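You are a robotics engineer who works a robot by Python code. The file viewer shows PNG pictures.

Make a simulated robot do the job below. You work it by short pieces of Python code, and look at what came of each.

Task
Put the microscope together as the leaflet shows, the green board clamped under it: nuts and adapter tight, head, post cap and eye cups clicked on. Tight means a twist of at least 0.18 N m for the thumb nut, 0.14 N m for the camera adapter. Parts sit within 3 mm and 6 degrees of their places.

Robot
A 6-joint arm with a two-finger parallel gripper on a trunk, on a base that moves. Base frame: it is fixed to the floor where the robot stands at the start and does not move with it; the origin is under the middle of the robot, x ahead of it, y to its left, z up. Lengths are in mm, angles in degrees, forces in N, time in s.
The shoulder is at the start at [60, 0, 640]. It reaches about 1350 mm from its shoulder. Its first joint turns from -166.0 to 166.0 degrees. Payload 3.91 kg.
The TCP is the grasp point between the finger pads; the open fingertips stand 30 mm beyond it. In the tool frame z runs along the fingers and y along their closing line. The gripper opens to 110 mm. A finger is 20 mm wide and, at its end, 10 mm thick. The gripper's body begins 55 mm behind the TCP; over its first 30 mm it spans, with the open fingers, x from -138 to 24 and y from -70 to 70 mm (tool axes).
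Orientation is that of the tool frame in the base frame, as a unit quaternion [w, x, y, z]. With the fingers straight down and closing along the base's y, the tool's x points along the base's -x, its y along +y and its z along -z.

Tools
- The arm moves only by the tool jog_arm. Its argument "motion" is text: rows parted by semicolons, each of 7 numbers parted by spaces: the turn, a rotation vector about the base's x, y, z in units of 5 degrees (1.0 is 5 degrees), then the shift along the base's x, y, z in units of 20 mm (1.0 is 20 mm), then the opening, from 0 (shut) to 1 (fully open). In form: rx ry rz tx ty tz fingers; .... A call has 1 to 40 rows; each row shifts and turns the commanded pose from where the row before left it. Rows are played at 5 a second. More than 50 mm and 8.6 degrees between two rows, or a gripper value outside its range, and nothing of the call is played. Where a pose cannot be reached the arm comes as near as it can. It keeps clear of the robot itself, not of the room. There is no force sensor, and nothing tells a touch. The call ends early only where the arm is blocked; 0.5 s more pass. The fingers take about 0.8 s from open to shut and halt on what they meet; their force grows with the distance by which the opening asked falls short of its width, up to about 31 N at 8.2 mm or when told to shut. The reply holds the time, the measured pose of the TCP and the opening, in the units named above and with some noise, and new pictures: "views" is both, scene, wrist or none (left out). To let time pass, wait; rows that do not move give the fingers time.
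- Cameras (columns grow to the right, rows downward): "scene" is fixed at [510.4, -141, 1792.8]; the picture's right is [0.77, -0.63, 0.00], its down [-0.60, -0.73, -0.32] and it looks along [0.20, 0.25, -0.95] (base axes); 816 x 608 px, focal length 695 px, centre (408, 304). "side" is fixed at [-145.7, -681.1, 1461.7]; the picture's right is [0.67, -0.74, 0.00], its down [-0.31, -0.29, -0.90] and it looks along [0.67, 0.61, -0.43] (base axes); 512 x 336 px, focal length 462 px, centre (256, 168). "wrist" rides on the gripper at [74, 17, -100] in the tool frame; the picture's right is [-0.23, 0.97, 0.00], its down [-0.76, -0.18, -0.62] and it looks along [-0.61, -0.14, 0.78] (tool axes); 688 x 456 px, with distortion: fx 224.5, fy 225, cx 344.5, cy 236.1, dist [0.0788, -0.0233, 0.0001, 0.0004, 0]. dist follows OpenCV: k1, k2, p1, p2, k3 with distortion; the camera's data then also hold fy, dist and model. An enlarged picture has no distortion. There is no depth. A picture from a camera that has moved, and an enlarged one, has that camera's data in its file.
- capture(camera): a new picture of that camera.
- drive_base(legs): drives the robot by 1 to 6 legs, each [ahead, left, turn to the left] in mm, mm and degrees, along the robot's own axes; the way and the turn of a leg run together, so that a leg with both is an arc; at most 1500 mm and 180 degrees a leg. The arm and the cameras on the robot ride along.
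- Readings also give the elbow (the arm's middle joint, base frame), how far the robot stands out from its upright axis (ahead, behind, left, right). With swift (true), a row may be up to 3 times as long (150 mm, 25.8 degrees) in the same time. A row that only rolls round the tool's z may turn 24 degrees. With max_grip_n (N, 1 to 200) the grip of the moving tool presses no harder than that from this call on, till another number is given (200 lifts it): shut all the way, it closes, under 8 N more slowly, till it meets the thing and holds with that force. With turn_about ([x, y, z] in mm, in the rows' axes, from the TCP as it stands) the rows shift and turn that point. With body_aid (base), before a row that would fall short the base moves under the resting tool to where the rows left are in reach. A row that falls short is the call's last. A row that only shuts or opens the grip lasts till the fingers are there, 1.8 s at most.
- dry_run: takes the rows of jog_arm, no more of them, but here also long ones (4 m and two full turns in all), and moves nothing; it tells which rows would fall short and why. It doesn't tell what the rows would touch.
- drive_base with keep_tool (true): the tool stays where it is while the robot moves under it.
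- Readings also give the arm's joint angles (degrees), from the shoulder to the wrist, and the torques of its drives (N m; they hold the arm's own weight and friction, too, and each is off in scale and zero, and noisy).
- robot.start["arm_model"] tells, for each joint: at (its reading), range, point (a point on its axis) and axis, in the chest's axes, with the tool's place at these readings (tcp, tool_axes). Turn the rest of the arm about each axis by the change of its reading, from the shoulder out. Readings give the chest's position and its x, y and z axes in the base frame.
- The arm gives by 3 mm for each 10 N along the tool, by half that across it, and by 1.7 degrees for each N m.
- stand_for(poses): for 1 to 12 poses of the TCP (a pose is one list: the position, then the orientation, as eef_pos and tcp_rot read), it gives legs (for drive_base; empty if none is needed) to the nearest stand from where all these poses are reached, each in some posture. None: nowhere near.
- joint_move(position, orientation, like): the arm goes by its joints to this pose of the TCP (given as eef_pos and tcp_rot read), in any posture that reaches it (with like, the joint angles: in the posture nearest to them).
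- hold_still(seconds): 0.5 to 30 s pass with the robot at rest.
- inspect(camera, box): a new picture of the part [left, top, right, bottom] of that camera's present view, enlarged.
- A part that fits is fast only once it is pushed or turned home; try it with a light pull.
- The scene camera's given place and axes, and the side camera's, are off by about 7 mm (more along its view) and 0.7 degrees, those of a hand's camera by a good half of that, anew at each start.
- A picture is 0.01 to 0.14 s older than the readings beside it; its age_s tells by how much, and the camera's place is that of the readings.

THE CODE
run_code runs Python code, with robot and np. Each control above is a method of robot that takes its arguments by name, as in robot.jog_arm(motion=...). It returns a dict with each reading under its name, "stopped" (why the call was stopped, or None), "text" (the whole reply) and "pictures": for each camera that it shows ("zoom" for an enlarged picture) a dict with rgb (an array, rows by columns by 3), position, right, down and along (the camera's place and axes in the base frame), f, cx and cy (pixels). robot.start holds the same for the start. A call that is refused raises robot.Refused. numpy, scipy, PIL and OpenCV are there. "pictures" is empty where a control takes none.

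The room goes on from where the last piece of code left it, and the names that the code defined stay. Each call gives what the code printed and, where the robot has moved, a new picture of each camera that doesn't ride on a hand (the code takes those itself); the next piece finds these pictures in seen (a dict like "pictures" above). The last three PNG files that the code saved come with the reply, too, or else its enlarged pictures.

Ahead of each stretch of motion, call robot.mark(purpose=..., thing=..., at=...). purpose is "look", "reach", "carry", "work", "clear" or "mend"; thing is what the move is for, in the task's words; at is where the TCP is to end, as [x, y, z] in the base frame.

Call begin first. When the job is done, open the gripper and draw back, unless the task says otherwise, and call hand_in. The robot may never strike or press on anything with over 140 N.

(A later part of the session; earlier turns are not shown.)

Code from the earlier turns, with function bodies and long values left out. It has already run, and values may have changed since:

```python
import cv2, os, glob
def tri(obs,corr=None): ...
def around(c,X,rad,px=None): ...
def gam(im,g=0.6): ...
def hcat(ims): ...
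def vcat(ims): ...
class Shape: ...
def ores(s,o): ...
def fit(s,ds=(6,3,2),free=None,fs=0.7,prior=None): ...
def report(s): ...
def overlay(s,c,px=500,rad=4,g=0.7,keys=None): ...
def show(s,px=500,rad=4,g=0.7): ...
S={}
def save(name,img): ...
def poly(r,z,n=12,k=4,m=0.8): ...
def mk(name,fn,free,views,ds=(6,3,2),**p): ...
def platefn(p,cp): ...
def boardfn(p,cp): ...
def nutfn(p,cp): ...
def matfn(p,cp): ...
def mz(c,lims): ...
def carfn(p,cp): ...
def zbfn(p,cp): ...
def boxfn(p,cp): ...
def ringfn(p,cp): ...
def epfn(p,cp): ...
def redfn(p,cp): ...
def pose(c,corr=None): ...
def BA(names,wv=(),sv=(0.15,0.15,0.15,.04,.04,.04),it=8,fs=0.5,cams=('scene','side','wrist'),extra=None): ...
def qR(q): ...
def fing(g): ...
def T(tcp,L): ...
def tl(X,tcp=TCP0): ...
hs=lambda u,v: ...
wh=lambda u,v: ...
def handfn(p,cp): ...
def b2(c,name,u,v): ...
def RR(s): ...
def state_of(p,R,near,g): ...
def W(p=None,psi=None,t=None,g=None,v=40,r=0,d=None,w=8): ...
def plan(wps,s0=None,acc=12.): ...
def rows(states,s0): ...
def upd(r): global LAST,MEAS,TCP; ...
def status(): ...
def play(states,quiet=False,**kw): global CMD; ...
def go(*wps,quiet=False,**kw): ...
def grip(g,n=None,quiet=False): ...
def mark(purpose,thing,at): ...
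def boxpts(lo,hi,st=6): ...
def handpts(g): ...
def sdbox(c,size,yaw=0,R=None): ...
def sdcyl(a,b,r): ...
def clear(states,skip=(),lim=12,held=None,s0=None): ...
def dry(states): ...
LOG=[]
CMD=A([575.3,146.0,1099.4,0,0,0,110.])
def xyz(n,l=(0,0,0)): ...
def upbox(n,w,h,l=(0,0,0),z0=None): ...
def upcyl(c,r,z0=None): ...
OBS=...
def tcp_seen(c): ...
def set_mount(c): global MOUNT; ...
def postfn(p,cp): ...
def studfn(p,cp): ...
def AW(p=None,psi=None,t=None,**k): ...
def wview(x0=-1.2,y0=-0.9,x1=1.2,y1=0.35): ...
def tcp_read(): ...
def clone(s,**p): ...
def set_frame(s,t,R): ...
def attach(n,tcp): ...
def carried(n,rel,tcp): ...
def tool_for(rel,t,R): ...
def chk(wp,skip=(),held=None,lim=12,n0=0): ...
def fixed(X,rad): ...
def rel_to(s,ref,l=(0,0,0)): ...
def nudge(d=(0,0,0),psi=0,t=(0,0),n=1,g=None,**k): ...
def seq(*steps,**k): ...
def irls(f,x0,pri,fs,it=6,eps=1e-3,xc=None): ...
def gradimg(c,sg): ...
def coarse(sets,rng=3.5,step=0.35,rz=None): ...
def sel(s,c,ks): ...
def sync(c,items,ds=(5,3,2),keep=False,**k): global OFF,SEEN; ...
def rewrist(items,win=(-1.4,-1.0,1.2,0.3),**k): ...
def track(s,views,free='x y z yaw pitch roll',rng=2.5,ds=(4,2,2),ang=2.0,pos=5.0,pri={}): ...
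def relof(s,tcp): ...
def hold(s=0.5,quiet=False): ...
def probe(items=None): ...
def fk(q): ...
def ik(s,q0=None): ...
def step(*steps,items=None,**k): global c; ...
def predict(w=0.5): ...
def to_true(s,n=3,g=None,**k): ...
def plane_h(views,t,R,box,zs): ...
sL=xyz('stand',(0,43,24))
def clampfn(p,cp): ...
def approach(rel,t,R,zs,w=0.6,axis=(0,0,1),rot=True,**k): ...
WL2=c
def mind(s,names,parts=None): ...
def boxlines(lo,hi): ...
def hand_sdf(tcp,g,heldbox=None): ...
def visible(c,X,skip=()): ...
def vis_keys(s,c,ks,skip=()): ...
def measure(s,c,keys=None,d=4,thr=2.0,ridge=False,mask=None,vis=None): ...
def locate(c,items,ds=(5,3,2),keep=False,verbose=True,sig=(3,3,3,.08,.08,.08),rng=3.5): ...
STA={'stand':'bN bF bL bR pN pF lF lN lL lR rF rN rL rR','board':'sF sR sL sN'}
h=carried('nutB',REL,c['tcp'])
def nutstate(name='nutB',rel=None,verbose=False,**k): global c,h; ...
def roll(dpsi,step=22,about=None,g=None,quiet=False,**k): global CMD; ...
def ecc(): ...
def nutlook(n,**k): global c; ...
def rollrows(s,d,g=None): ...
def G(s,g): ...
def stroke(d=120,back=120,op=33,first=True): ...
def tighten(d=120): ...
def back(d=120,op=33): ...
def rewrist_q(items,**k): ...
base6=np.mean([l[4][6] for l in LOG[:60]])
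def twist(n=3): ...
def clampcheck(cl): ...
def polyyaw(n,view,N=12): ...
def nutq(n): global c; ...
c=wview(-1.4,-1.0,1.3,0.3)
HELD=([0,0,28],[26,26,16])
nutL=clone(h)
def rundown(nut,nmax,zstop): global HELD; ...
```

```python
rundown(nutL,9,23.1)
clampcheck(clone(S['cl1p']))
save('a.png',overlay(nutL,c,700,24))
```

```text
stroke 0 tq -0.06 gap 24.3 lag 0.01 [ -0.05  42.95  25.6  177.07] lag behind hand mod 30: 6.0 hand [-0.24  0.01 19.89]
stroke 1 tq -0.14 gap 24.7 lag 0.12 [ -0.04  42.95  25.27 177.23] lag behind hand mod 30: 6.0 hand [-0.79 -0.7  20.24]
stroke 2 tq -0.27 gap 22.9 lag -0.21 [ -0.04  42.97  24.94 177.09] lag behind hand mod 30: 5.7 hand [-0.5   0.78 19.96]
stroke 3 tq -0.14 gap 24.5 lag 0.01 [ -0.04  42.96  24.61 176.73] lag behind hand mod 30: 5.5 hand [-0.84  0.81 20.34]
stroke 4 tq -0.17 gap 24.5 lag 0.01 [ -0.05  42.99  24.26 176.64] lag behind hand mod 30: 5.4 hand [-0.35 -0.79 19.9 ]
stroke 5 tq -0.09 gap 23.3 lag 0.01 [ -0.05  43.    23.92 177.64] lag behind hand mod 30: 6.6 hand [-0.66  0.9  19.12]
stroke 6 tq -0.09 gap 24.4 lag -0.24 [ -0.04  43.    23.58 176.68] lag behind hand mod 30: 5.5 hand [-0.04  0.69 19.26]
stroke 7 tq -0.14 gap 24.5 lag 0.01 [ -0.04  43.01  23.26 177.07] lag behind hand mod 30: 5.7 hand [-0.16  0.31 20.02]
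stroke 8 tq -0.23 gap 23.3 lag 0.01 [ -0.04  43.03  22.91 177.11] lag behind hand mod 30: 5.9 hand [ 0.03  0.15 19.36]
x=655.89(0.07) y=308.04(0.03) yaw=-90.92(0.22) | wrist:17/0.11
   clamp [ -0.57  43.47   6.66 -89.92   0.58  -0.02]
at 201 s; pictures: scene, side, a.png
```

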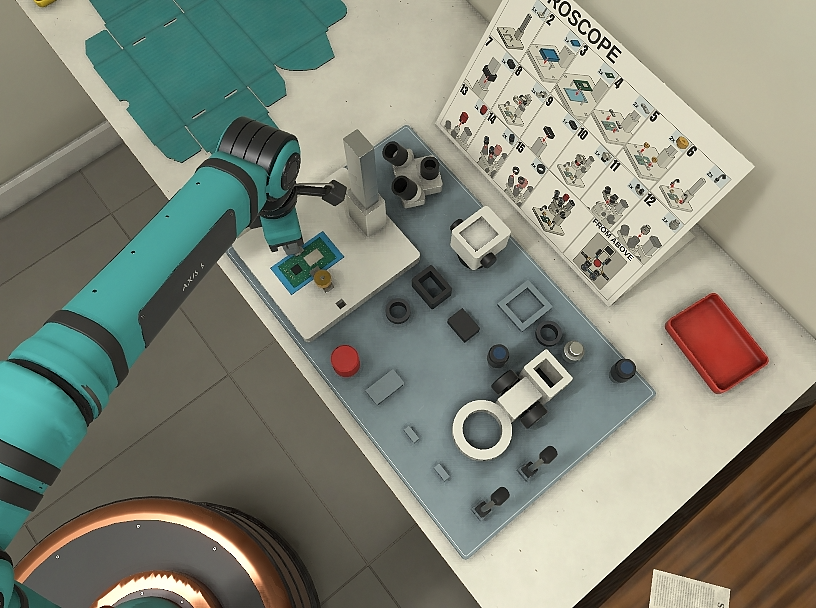

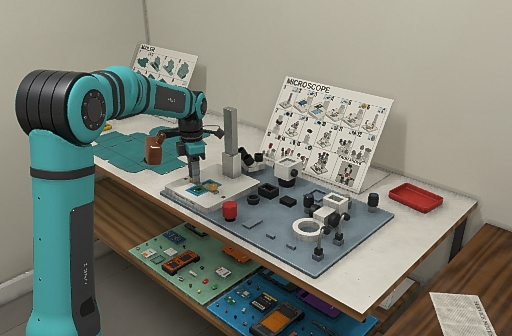

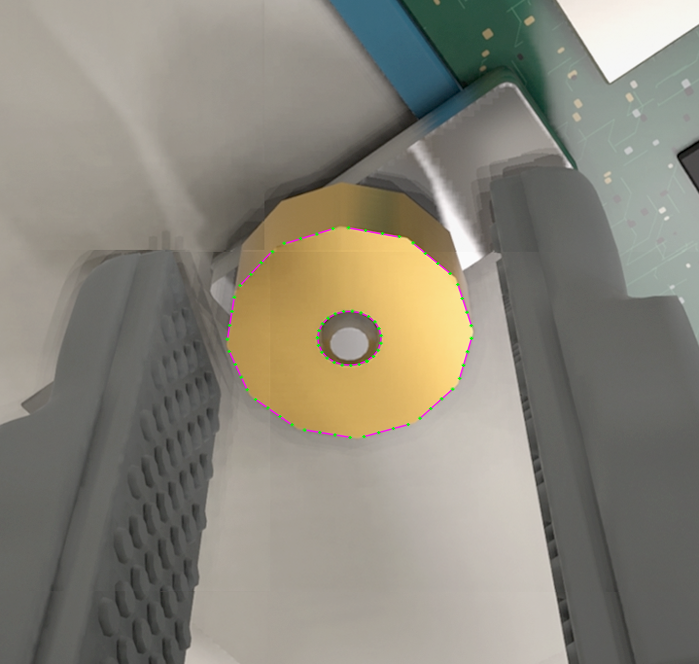

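```python
tighten(100);status()
for i in range(2):
    if LAST['joint torques'][6]-base6>0.2: break
    play(rollrows(CMD,-15))
twist(3)
```

```text
t=203.0 meas [657.1, 307.8, 850.7, 54.77, -0.16, 0.31, 24.8] err [1.03, -0.22, -0.85, -0.13, -0.16, 0.31] tq [-1.45, -39.14, -0.15, -21.9, 0.61, -0.65, -0.04] j6 -27.4 
t=203.8 meas [657.0, 307.8, 850.7, 39.77, -0.11, -0.04, 24.8] err [0.93, -0.22, -0.85, -0.13, -0.11, -0.04] tq [1.39, -37.61, -0.46, -19.95, -0.27, 0.2, 0.02] j6 -12.4 
t=204.4 meas [657.0, 307.8, 850.6, 25.07, 0.0, 0.0, 24.8] err [0.93, -0.22, -0.95, 0.17, 0.0, 0.0] tq [1.96, -37.58, 0.31, -20.8, -0.22, 0.16, 0.02] j6 2.3 
twist 0.03 [0.02, -0.03, -0.17, -0.11]
at 206 s; pictures: scene, side
```

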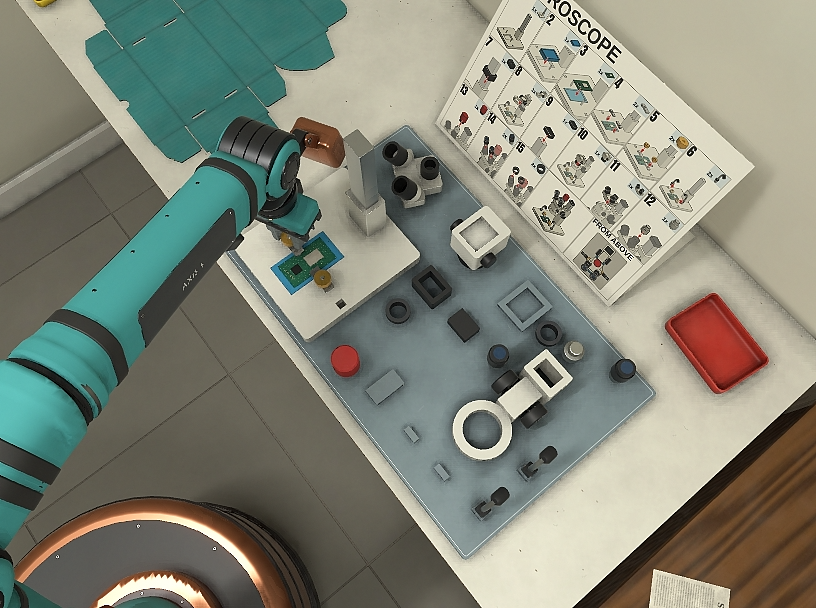

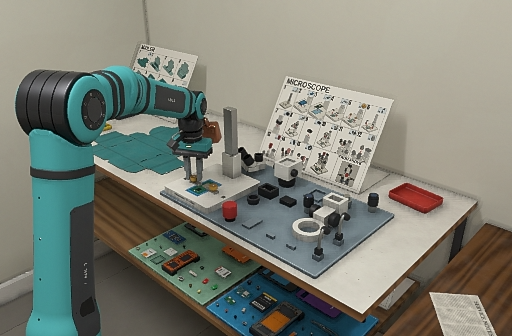

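```python
back(90);nutL.p['z']-=0.35;nutL.p['yaw']=CMD[3]+15;print(nutq(nutL),(SEEN[:3]-sL).round(2))
clampcheck(clone(S['cl1p']))
save('a.png',overlay(nutL,c,700,24))
```

```text
(array([ -0.07,  43.24,  22.32, 136.45]), 'lag behind hand mod 30: 5.3') [-0.51  0.57 18.75]
x=656.06(0.11) y=308.06(0.03) yaw=-91.21(0.32) | wrist:21/0.18
   clamp [ -0.4   43.49   6.66 -90.2    0.58  -0.02]
at 208 s; pictures: scene, side, a.png
```

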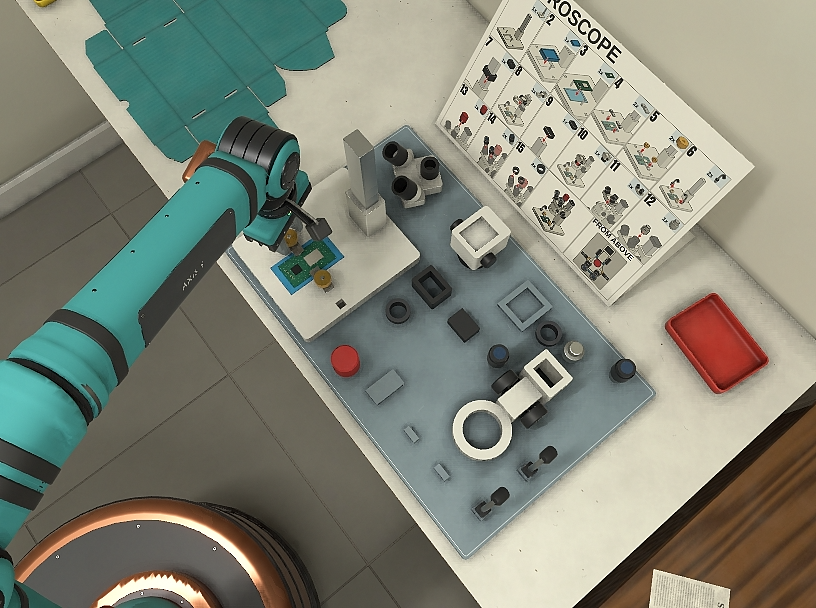

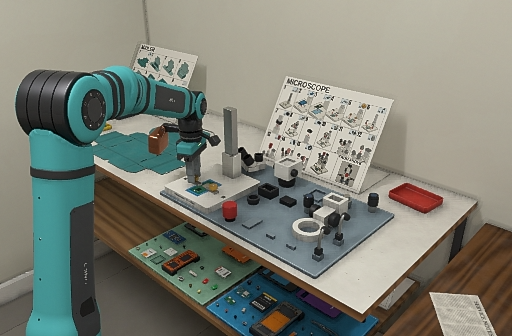

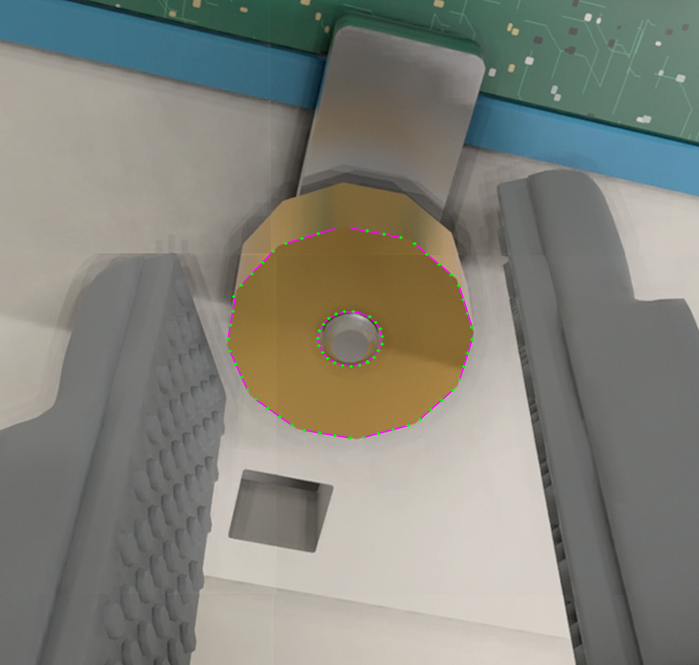

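```python
play([G(CMD,0)]+rollrows(G(CMD,0),-14));tw=twist(1)
for i in range(3):
    if tw>0.17: break
    play(rollrows(CMD,-14));tw=twist(1)
```

```text
t=209.1 meas [656.9, 308.2, 850.9, 101.36, -0.25, 0.06, 24.4] err [0.83, 0.18, -0.65, 0.46, -0.25, 0.06] tq [-1.99, -37.38, -0.53, -20.82, 0.96, -0.34, 0.11] j6 -73.7 
twist 0.20 [0.11, 0.09]
at 210 s; pictures: scene, side
```

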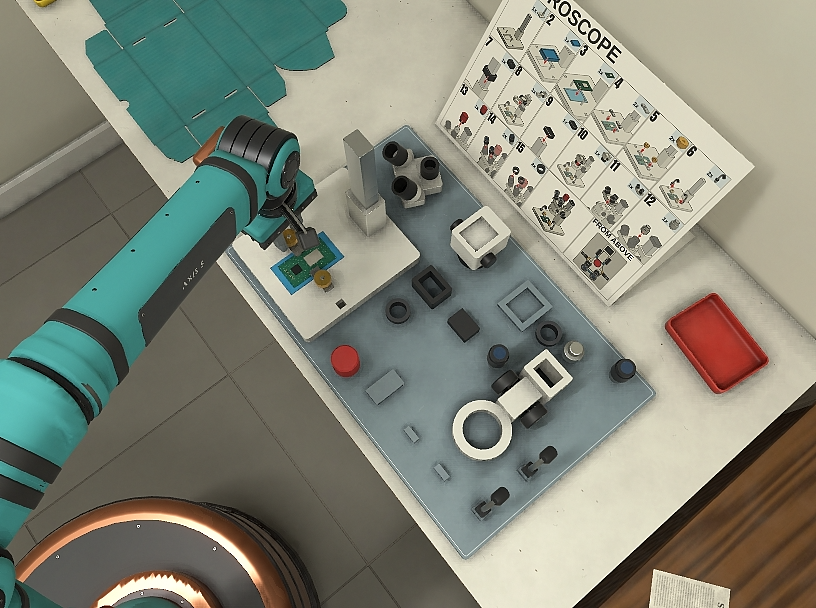

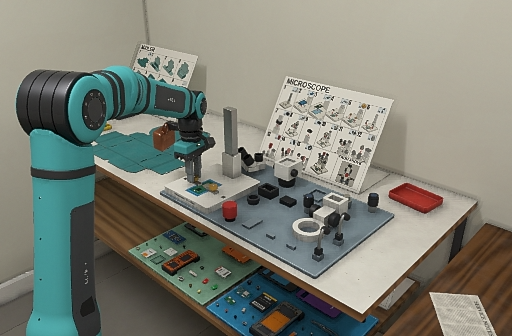

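```python
play(rollrows(CMD,-10));tw=twist(4)
nutL.p['yaw']=CMD[3]+15;HELD=([0,0,28],[26,26,16]);print(nutq(nutL));clampcheck(clone(S['cl1p']))
save('a.png',overlay(nutL,c,700,24))
```

```text
t=210.3 meas [655.7, 309.1, 851.4, 91.46, -0.32, -0.0, 24.7] err [-0.37, 1.08, -0.15, 0.56, -0.32, -0.0] tq [-1.77, -37.85, -0.26, -20.28, 0.92, -0.17, 0.08] j6 -63.9 
twist 0.16 [0.08, 0.06, 0.07, 0.04, 0.05]
(array([  0.03,  43.54,  22.17, 107.2 ]), 'lag behind hand mod 30: 29.9')
x=655.97(0.11) y=308.00(0.03) yaw=-91.01(0.33) | wrist:20/0.14
   clamp [ -0.49  43.43   6.66 -90.01   0.58  -0.02]
at 212 s; pictures: scene, side, a.png
```

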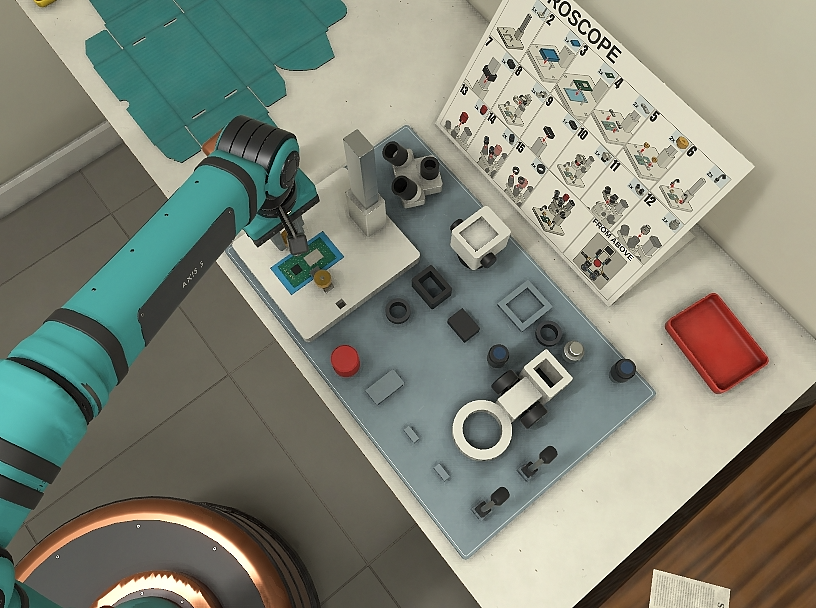

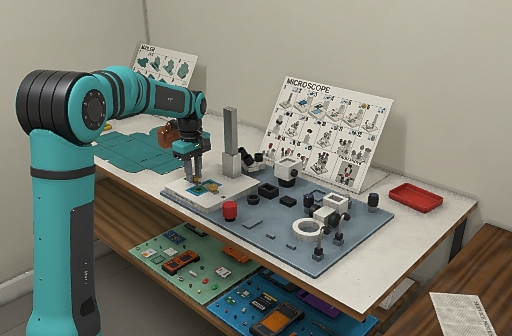

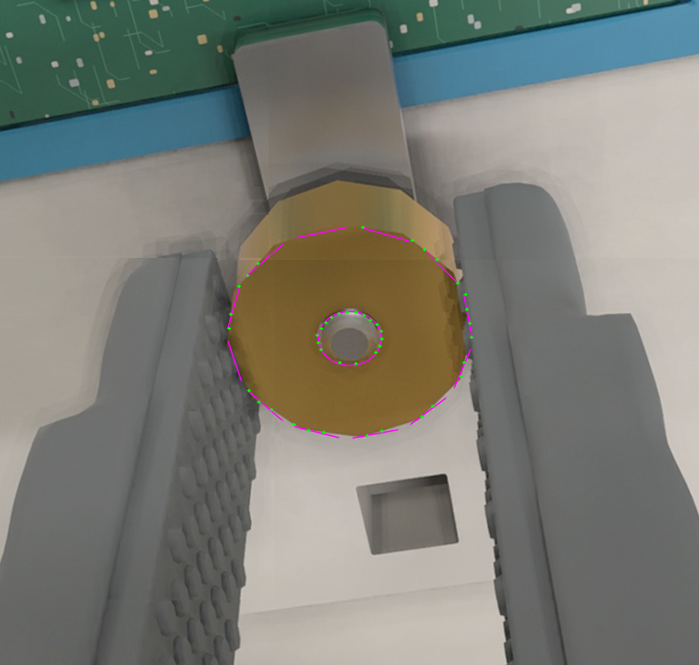

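```python
n=clone(nutL,x=sL[0],y=sL[1],z=808.01+22.5)
track(n,[(c,'h')],'x y',rng=0,ds=(5,3));polyyaw(n,c);track(n,[(c,None)],'x y yaw',rng=0,ds=(3,2),ang=3,pri=dict(x=.1,y=.1));print(rel_to(n,S['stand']),SEEN, (n.p['yaw']-SEEN[3]-15)%30)
save('a.png',hcat([gam(around(c,n.frame()[0],22,700)['rgb'],0.7),overlay(n,c,700,8)]))
for l in LOG[-60:]: print(l[0],l[1][3].round(1),l[2][[3,6]].round(1),l[4][6])
```

```text
x=656.52(0.06) y=307.96(0.08) | wrist:19/0.88
x=656.49(0.03) y=307.94(0.04) yaw=105.77(1.00) | wrist:39/0.81
[  0.03  43.38  22.5  106.78   0.07   0.03] [656.41734103 308.78083122 851.30731609  91.28465202  -0.25180191  -0.02837224  24.7       ] 29.48946050272663
116.4 -135.1 [-135.2   24.8] -0.09
118.8 -15.1 [-14.7  32.8] -0.12
121.2 -135.1 [-135.1   23.3] -0.09
123.5 -15.1 [-14.7  33.2] -0.11
125.5 -90.1 [-89.8  24.3] -0.19
126.2 -105.1 [-105.2   24.3] -0.08
127.4 -120.1 [-120.    24.3] 0.01
128.1 -135.1 [-134.8   24.3] -0.14
131.0 -15.1 [-15.3  32.5] -0.11
132.4 -35.1 [-34.9  24.5] -0.01
133.0 -49.1 [-48.8  23.3] -0.01
133.7 -63.1 [-62.7  23.1] 0.12
134.2 -63.1 [-62.9  23.1] -0.11
134.7 -63.1 [-63.1  23.1] 0.02
135.2 -63.1 [-63.1  23.1] 0.03
135.9 -78.1 [-77.3  23. ] 0.29
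136.4 -78.1 [-77.7  23.2] 0.18
136.9 -78.1 [-78.   23.2] 0.1
137.5 -78.1 [-77.8  35.9] -0.05
142.3 45.0 [45.2 37.1] -0.14
142.8 45.0 [45.2 24.8] -0.06
147.2 154.9 [154.9  24.7] -0.11
148.5 154.9 [154.8  24.7] -0.13
149.3 154.9 [154.8  24.7] 0.01
151.3 34.9 [35.3 24.7] -0.13
153.7 154.9 [155.2  33. ] -0.11
156.0 34.9 [35.2 23.5] -0.17
158.4 154.9 [155.   33.3] -0.07
160.7 34.9 [34.9 24.3] -0.06
163.0 154.9 [154.9  32.2] -0.03
165.5 34.9 [35.  24.7] -0.14
167.9 154.9 [155.   32.7] -0.1
170.3 34.9 [34.7 22.9] -0.27
172.7 154.9 [155.4  33.2] -0.17
175.0 34.9 [34.9 24.5] -0.14
177.1 154.9 [155.3  32.4] -0.12
179.4 34.9 [34.9 24.5] -0.17
181.8 154.9 [155.2  32.9] -0.02
184.2 34.9 [34.9 23.3] -0.09
186.6 154.9 [155.2  33.2] 0.04
189.3 34.9 [34.7 24.4] -0.09
191.7 154.9 [155.   32.5] -0.08
194.0 34.9 [34.9 24.5] -0.14
196.3 154.9 [155.3  32.8] -0.02
198.6 34.9 [34.9 23.3] -0.23
200.9 154.9 [155.2  33.3] 0.04
203.0 54.9 [54.8 24.8] -0.04
203.8 39.9 [39.8 24.8] 0.02
204.4 24.9 [25.1 24.8] 0.02
204.9 24.9 [25.1 24.8] -0.03
205.4 24.9 [25.1 24.8] -0.17
205.9 24.9 [25.1 24.8] -0.11
207.9 114.9 [115.1  33.5] -0.09
209.1 100.9 [101.4  24.4] 0.11
209.6 100.9 [101.2  24.4] 0.09
210.3 90.9 [91.5 24.7] 0.08
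210.8 90.9 [91.3 24.7] 0.06
211.3 90.9 [91.3 24.7] 0.07
211.8 90.9 [91.1 24.7] 0.04
212.3 90.9 [91.1 24.7] 0.05
at 212 s; pictures: a.png
```

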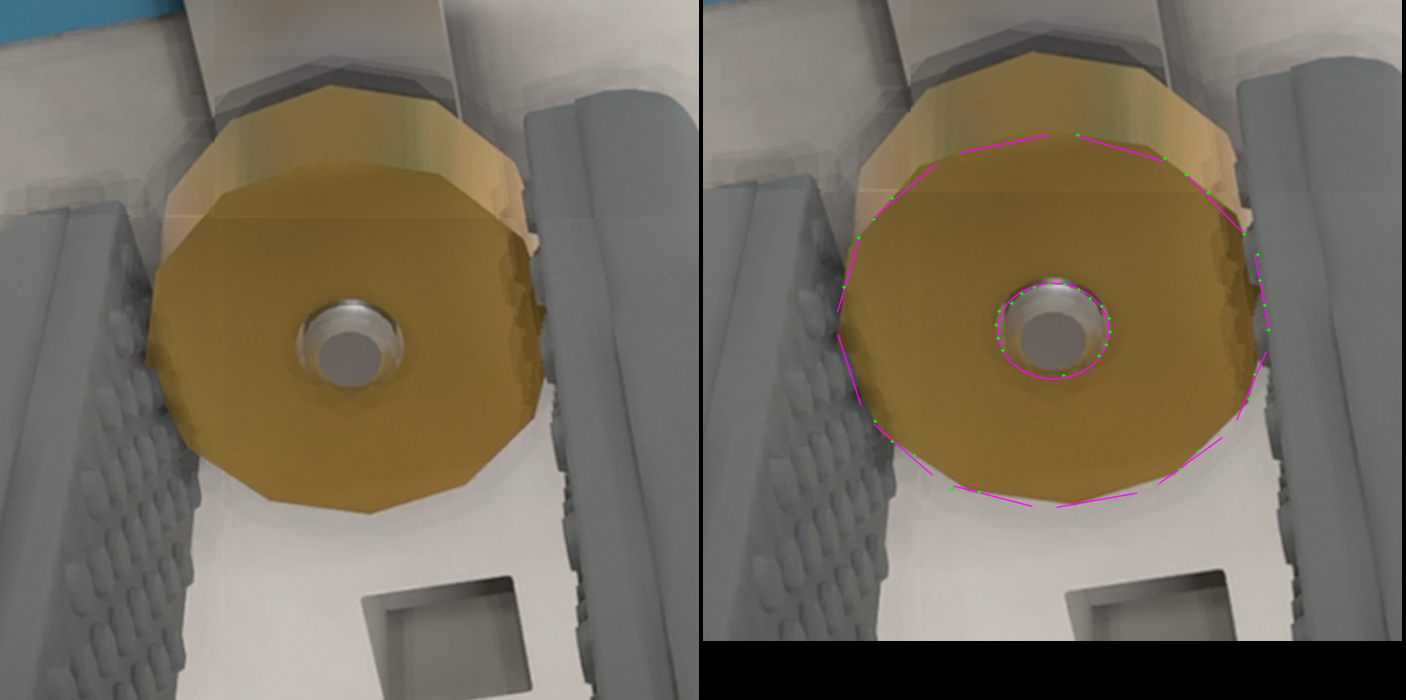

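```python
def nutyaw(view,y0):
    best=None
    for dy in np.arange(-15,15,5.):
        n=clone(nutL,x=sL[0],y=sL[1],z=808.01+22.5,yaw=y0+dy)
        import io,contextlib
        with contextlib.redirect_stdout(io.StringIO()):
            track(n,[(view,' '.join('e%d'%i for i in range(12)))],'x y yaw',rng=0,ds=(5,3,2),ang=6,pri=dict(x=.4,y=.4))
        r=ores(n,n.obs[0]);sc=(abs(r)<0.6).sum()
        if best is None or sc>best[0]: best=(sc,n)
    return best
sc,n0=nutyaw(c,SEEN[3]+15);print(sc,rel_to(n0,S['stand']),'lag',(n0.p['yaw']-SEEN[3]-15)%30);c0=c
play(rollrows(CMD,-12));tw=twist(3)
c=rewrist_q(STA);sc,n1=nutyaw(c,SEEN[3]+15+5);print(sc,rel_to(n1,S['stand']),'lag',(n1.p['yaw']-SEEN[3]-15)%30)
save('a.png',hcat([overlay(n0,c0,600,8),overlay(n1,c,600,8)]))
```

```text
39 [ -0.02  43.07  22.5  115.18   0.07   0.03] lag 7.893328869235731
t=213.0 meas [655.8, 309.5, 851.5, 79.13, 0.04, -0.41, 24.9] err [-0.27, 1.48, -0.05, 0.23, 0.04, -0.41] tq [-0.26, -36.94, -0.03, -19.81, 0.49, 0.27, -0.1] j6 -51.6 
twist 0.06 [-0.1, 0.02, -0.07, -0.03]
41 [-0.   43.07 22.5  84.85  0.07  0.03] lag 19.6906751598935
at 214 s; pictures: scene, side, a.png
```

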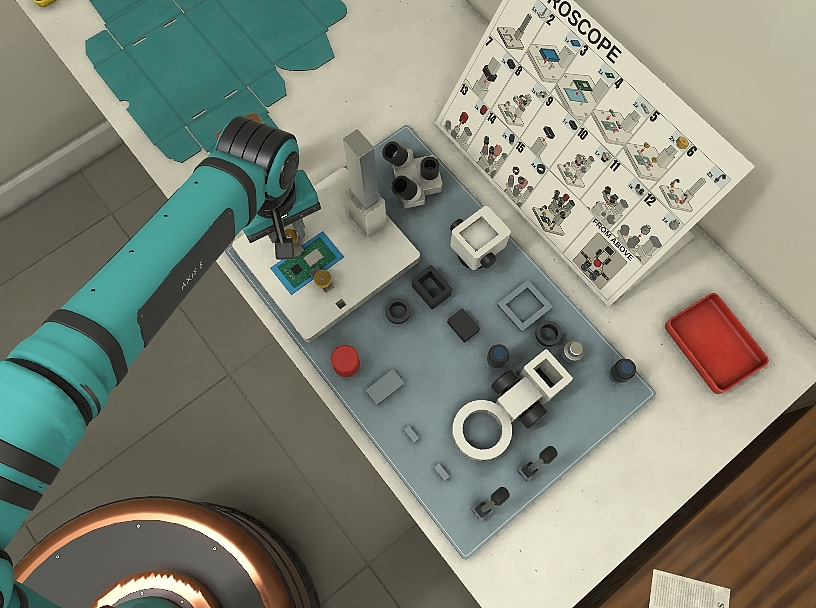

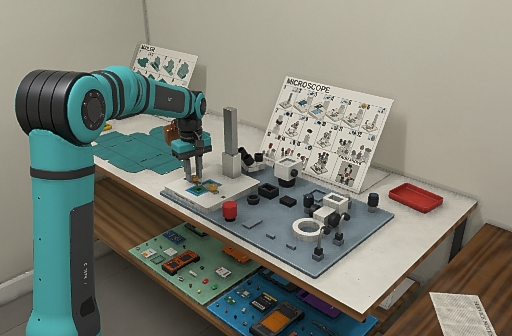

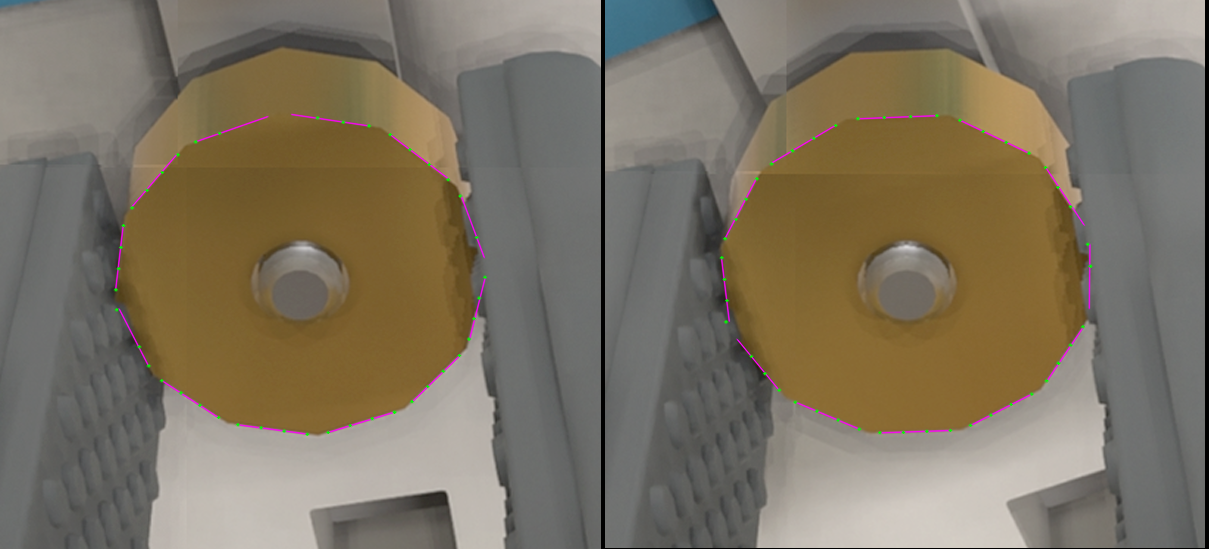

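```python
play(rollrows(CMD,-14));tw=twist(2)
c=rewrist_q(STA);sc,n2=nutyaw(c,SEEN[3]+15+5);print(sc,rel_to(n2,S['stand']),'mod30 %.1f'%(rel_to(n2,S['stand'])[3]%30),'lag',(n2.p['yaw']-SEEN[3]-15)%30,(SEEN-CMD)[:6].round(2))
save('a.png',overlay(n2,c,600,8))
```

```text
t=215.1 meas [656.6, 308.5, 851.0, 64.68, 0.25, 0.03, 23.4] err [0.53, 0.48, -0.55, -0.22, 0.25, 0.03] tq [-0.11, -36.75, -0.18, -20.69, 0.3, -0.17, -0.21] j6 -37.4 
twist -0.15 [-0.21, -0.19, -0.34]
35 [ 0.05 43.05 22.5  84.76  0.07  0.03] mod30 24.8 lag 3.902692480281175 [ 0.72 -0.05  0.06 -0.05  0.17  0.16]
at 216 s; pictures: scene, side, a.png
```

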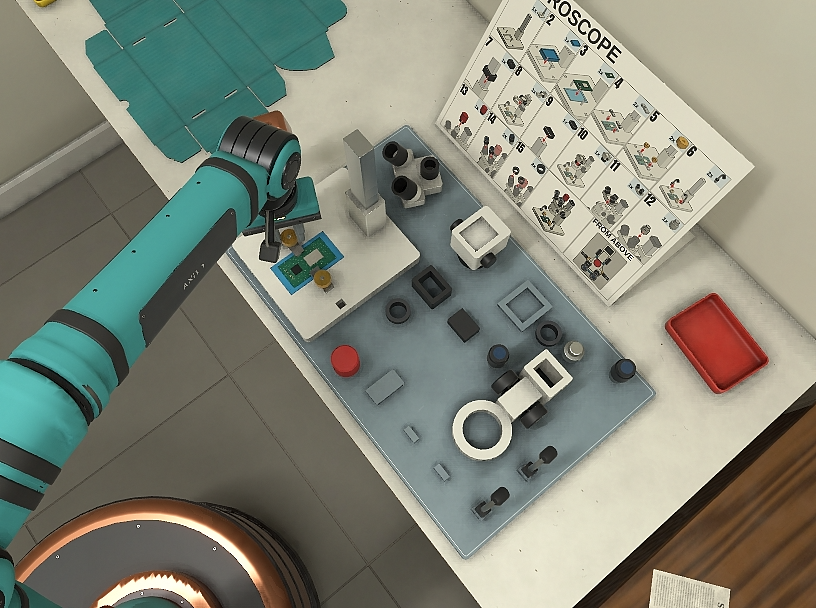

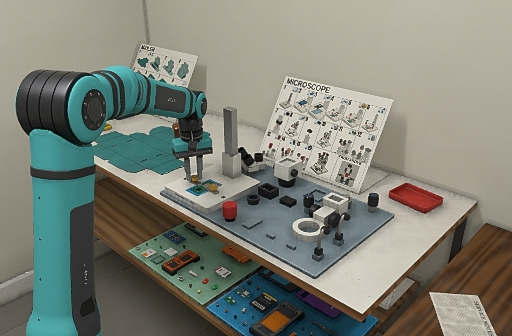

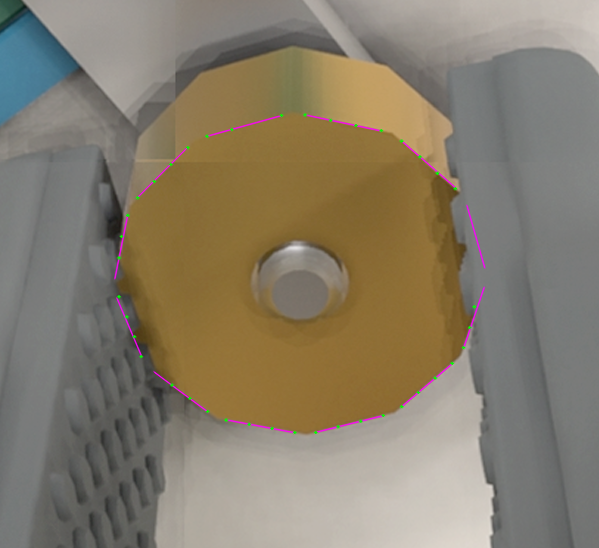

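```python
play(rollrows(CMD,-7));tw=twist(2)
c=rewrist_q(STA);sc,n2=nutyaw(c,SEEN[3]+15+8);print(sc,rel_to(n2,S['stand']),'mod30 %.1f'%(rel_to(n2,S['stand'])[3]%30),'lag',(n2.p['yaw']-SEEN[3]-15)%30,(SEEN-CMD)[:6].round(2))
save('a.png',overlay(n2,c,600,8))
```

```text
t=216.8 meas [656.8, 309.0, 851.0, 58.82, 0.21, -0.14, 23.0] err [0.73, 0.98, -0.55, 0.92, 0.21, -0.14] tq [-0.1, -38.09, -0.63, -18.5, 0.76, 0.73, 0.15] j6 -31.4 
twist 0.27 [0.15, 0.2, 0.15]
35 [ 0.06 43.01 22.5  82.79  0.07  0.03] mod30 22.8 lag 8.25164977904732 [ 0.89  0.33  0.09  0.63  0.13 -0.09]
at 218 s; pictures: scene, side, a.png
```

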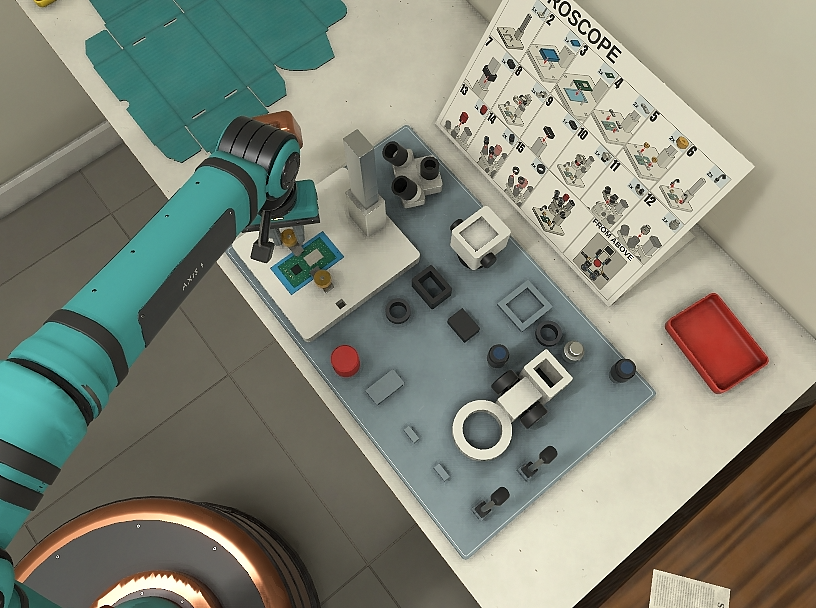

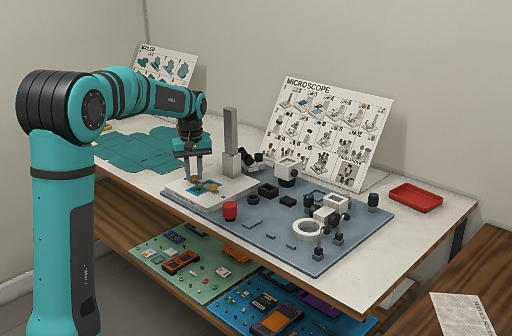

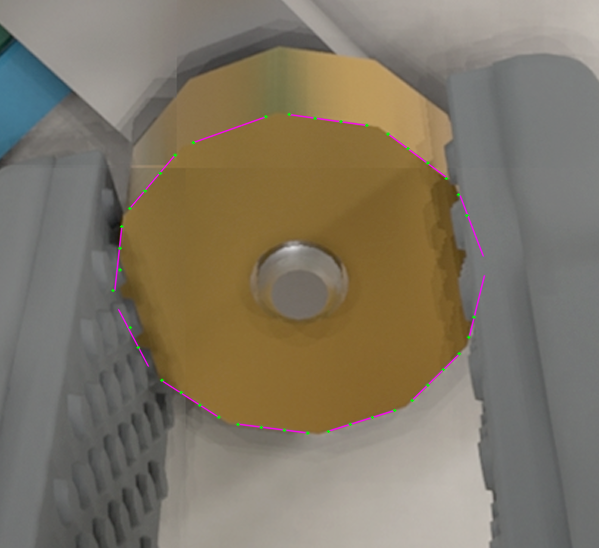

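```python
OBS['nutL']=sdcyl([sL[0],sL[1],814],[sL[0],sL[1],831],13.2)
LA,LB=fixed([[618,-179,788],[703,-180,788],[740,-180,875],[600,-180,870]],35)
save('a.png',hcat([gam(around(LA,[[618,-179,788],[703,-180,788],[740,-180,875],[600,-180,870]],25,800)['rgb'],0.5),gam(around(LB,[[618,-179,788],[703,-180,788],[740,-180,875],[600,-180,870]],25,800)['rgb'],0.5)]))
z=robot.inspect(camera='scene',box=[650,130,760,230])['pictures']['zoom'];z2=robot.inspect(camera='scene',box=[565,215,665,305])['pictures']['zoom']
save('b.png',hcat([z['rgb'],z2['rgb']]))
save('c.png',gam(around(WL2,[[703,-180,788],[740,-180,875]],35,800)['rgb'],0.5))
print(WL2['tcp'])
```

```text
(array([ 775.62145971, -175.08613015,  827.60284251]), array([[-0.9799147 , -0.19212023,  0.05345097],
       [-0.19171278,  0.98136894,  0.01269688],
       [-0.05489445,  0.00219462, -0.99848975]]))
at 218 s; pictures: a.png, b.png, c.png
```

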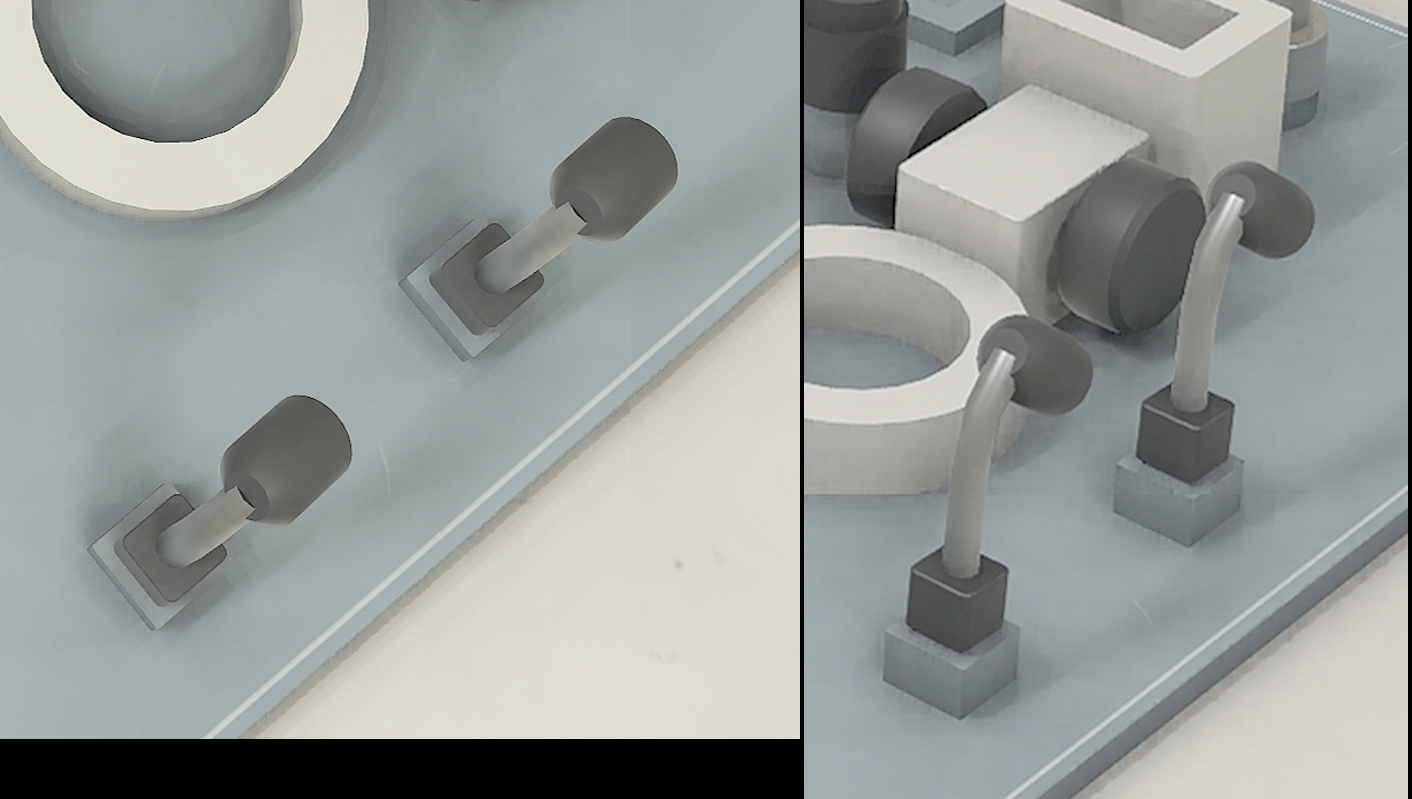

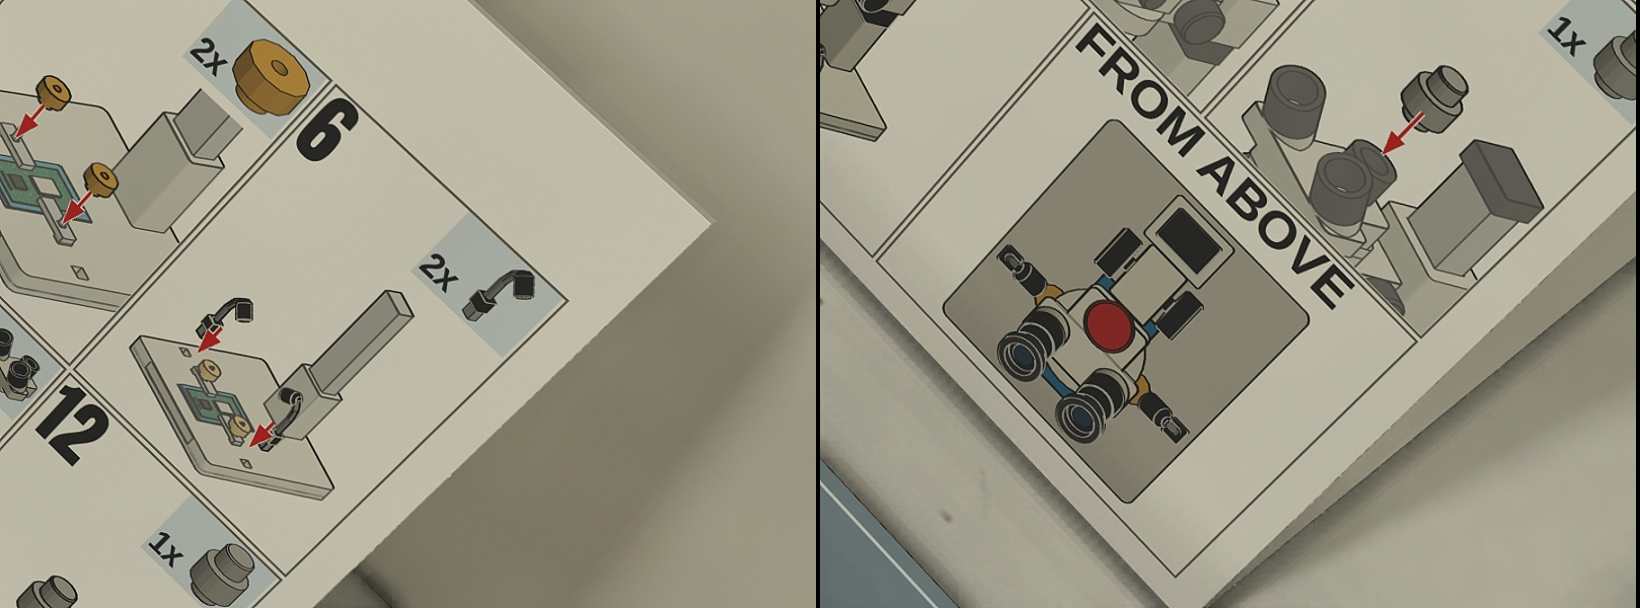

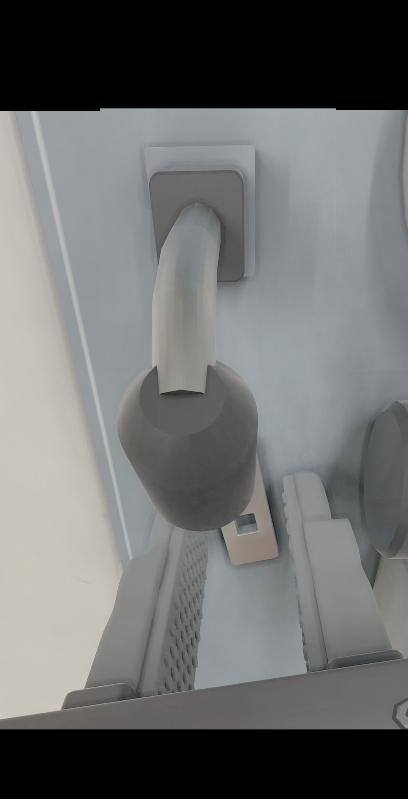

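```python
P=[[618,-179,788],[703,-180,788],[740,-180,875],[600,-180,870]]
va=around(LA,P,25,800);vb=around(LB,P,25,800);vw=around(WL2,[[703,-180,788],[740,-180,875]],35,800)
print('blk1',tri([(va,(171,547)),(vb,(959-804,568))]),'blk2',tri([(va,(487,275)),(vb,(1187-804,403)),(vw,(197,226))]))
print('neck top1',tri([(va,(245,497)),(vb,(1005-804,354))]),'2',tri([(va,(578,212)),(vb,(1236-804,197)),(vw,(182,392))]))
print('head mid',tri([(va,(620,175)),(vb,(1272-804,215)),(vw,(190,465))]))
print('nest corner',tri([(va,(470,358)),(vb,(1188-804,503))]),tri([(va,(470,361)),(vb,(1188-804,546))]))
for nm,x,y in(('lamp1',618,-179),('lamp2',703,-180)):
    X=tri([(va,(171,547)),(vb,(959-804,568))])[0] if nm=='lamp1' else tri([(va,(487,275)),(vb,(1187-804,403))])[0]
    views=[(LA,'oF oN oL oR'),(LB,'oN oR vFR vNL bN bR')]+([(WL2,'oN oL oR')] if nm=='lamp2' else [])
    mk(nm,boxfn,'x y z yaw w h t',views,x=X[0],y=X[1],z=X[2],yaw=-1,w=16,h=16,t=14)
save('a.png',vcat([show(S['lamp1'],400,6,0.5),show(S['lamp2'],400,6,0.5)]))
```

```text
blk1 (array([ 620.4981847 , -178.46254717,  816.13482715]), array([0.31, 0.31])) blk2 (array([ 705.03119492, -180.20324422,  816.50814992]), array([0.71, 0.23, 0.5 ]))
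neck top1 (array([ 632.02471776, -178.96061727,  864.27496635]), array([0.13, 0.13])) 2 (array([ 717.11611477, -180.68632824,  864.45629148]), array([0.23, 0.33, 0.17]))
head mid (array([ 731.16265074, -181.71280502,  853.99797498]), array([0.98, 0.58, 0.43]))
nest corner (array([ 693.7596823 , -189.82479405,  800.15630552]), array([0.27, 0.27])) (array([ 695.24195746, -190.42518426,  788.23858406]), array([0.71, 0.71]))
lamp1 x=619.91 y=-178.81 z=816.23 yaw=-0.77 w=14.29 h=15.91 t=14.40 | scene:30/0.19 side:71/0.35
lamp2 x=704.60 y=-180.32 z=816.61 yaw=-0.95 w=14.80 h=15.87 t=14.47 | scene:20/0.24 side:62/0.15 wrist:27/0.11
at 218 s; pictures: a.png
```

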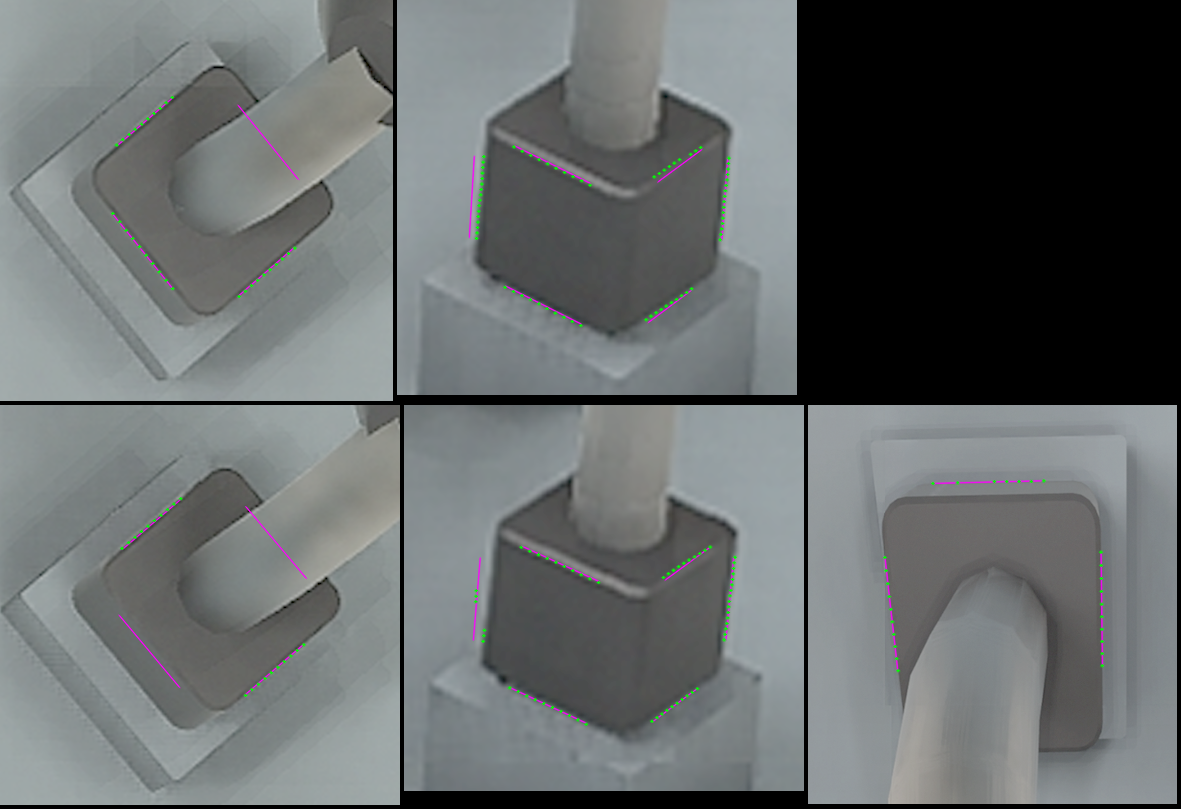

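```python
for nm in('lamp1','lamp2'):
    s=S[nm];s.p.update(w=15.9,h=15.9,t=14,z=816.0,yaw=-1);s.obs=[]
    measure(s,LA,'oL oR'+(' oN' if nm=='lamp1' else ''));measure(s,LB,'oN oR')
    fit(s,(5,3,2),'x y');print(nm,report(s))
HELD=None
L1=xyz('lamp1')
wp=[W(d=(0,0,60),g=36,v=30,r=25),W((640,200,945),psi=35,r=60,v=45),W((L1[0],L1[1]+20,935),psi=-1,r=35,v=45),W((L1[0]-0.3,L1[1],860),v=22)]
s0=G(CMD,36);st=plan(wp,s0);clear(st,lim=25,s0=s0,skip=('nutL','clL','studL','stand'));print(len(st));dry(st)
```

```text
lamp1 x=620.76 y=-178.82 z=816.00 yaw=-1.00 w=15.90 h=15.90 t=14.00 | scene:30/0.21 side:19/0.09
lamp2 x=705.81 y=-180.32 z=816.00 yaw=-1.00 w=15.90 h=15.90 t=14.00 | scene:20/0.24 side:20/0.49
clearance: copper-post -11.1@[642, 204, 940, 37], fing-lamp1.h -1.7@[621, -169, 897, -1], fing-lamp1.a -0.3@[621, -171, 890, -1]
17
every row is in reach
at 218 s; pictures: scene, side
```

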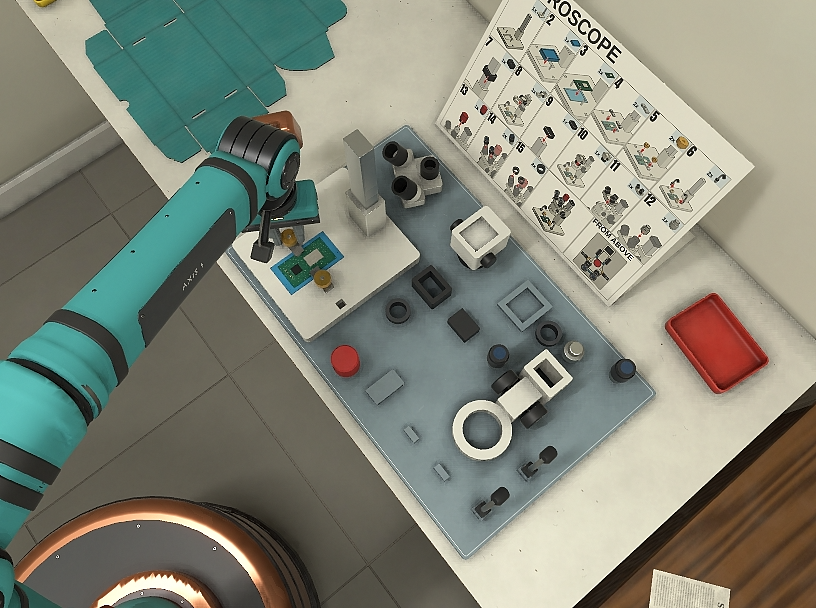

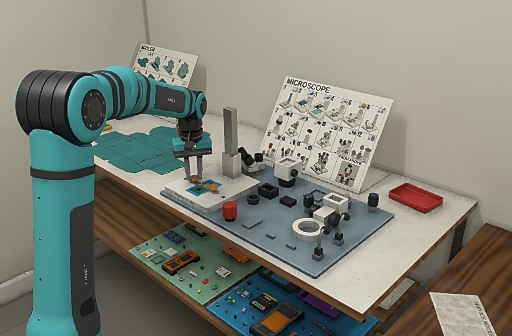

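```python
wp=[W(d=(0,0,60),g=40,v=30,r=25),W((600,190,940),psi=58,r=60,v=45),W((600,20,945),psi=35,r=60,v=45),W((L1[0]-0.3,L1[1],940),psi=-1,r=25,v=45),W((L1[0]-0.3,L1[1],860),v=22)]
st=plan(wp,s0);clear(st,lim=30,s0=s0,skip=('nutL','clL','studL','stand'));print(len(st))
```

```text
clearance: fing-lamp1.a 9.6@[620, -179, 884, -1], fing-lamp1.h 10.4@[620, -179, 884, -1]
18
at 218 s; pictures: none, as the robot has not moved
```

```python
mark('clear','thumb nut',CMD[:3]+[0,0,60]);grip(36,quiet=True)
mark('reach','lamp',[L1[0],L1[1],835.5]);go(*wp)
c=wview(-1.4,-1.0,1.2,0.3);save('a.png',cv2.resize(gam(c['rgb'],0.7),None,fx=0.4,fy=0.4,interpolation=cv2.INTER_AREA))
save('b.png',overlay(S['lamp1'],c,700,14,0.6))
```

```text
t=223.6 meas [621.0, -178.3, 860.4, -0.8, -0.23, 0.23, 40.1] err [0.54, 0.52, 0.4, 0.2, -0.23, 0.23] tq [-0.16, -27.94, -0.41, -20.43, 0.09, -0.47, -0.02] j6 -16.9
at 224 s; pictures: scene, side, a.png, b.png
```

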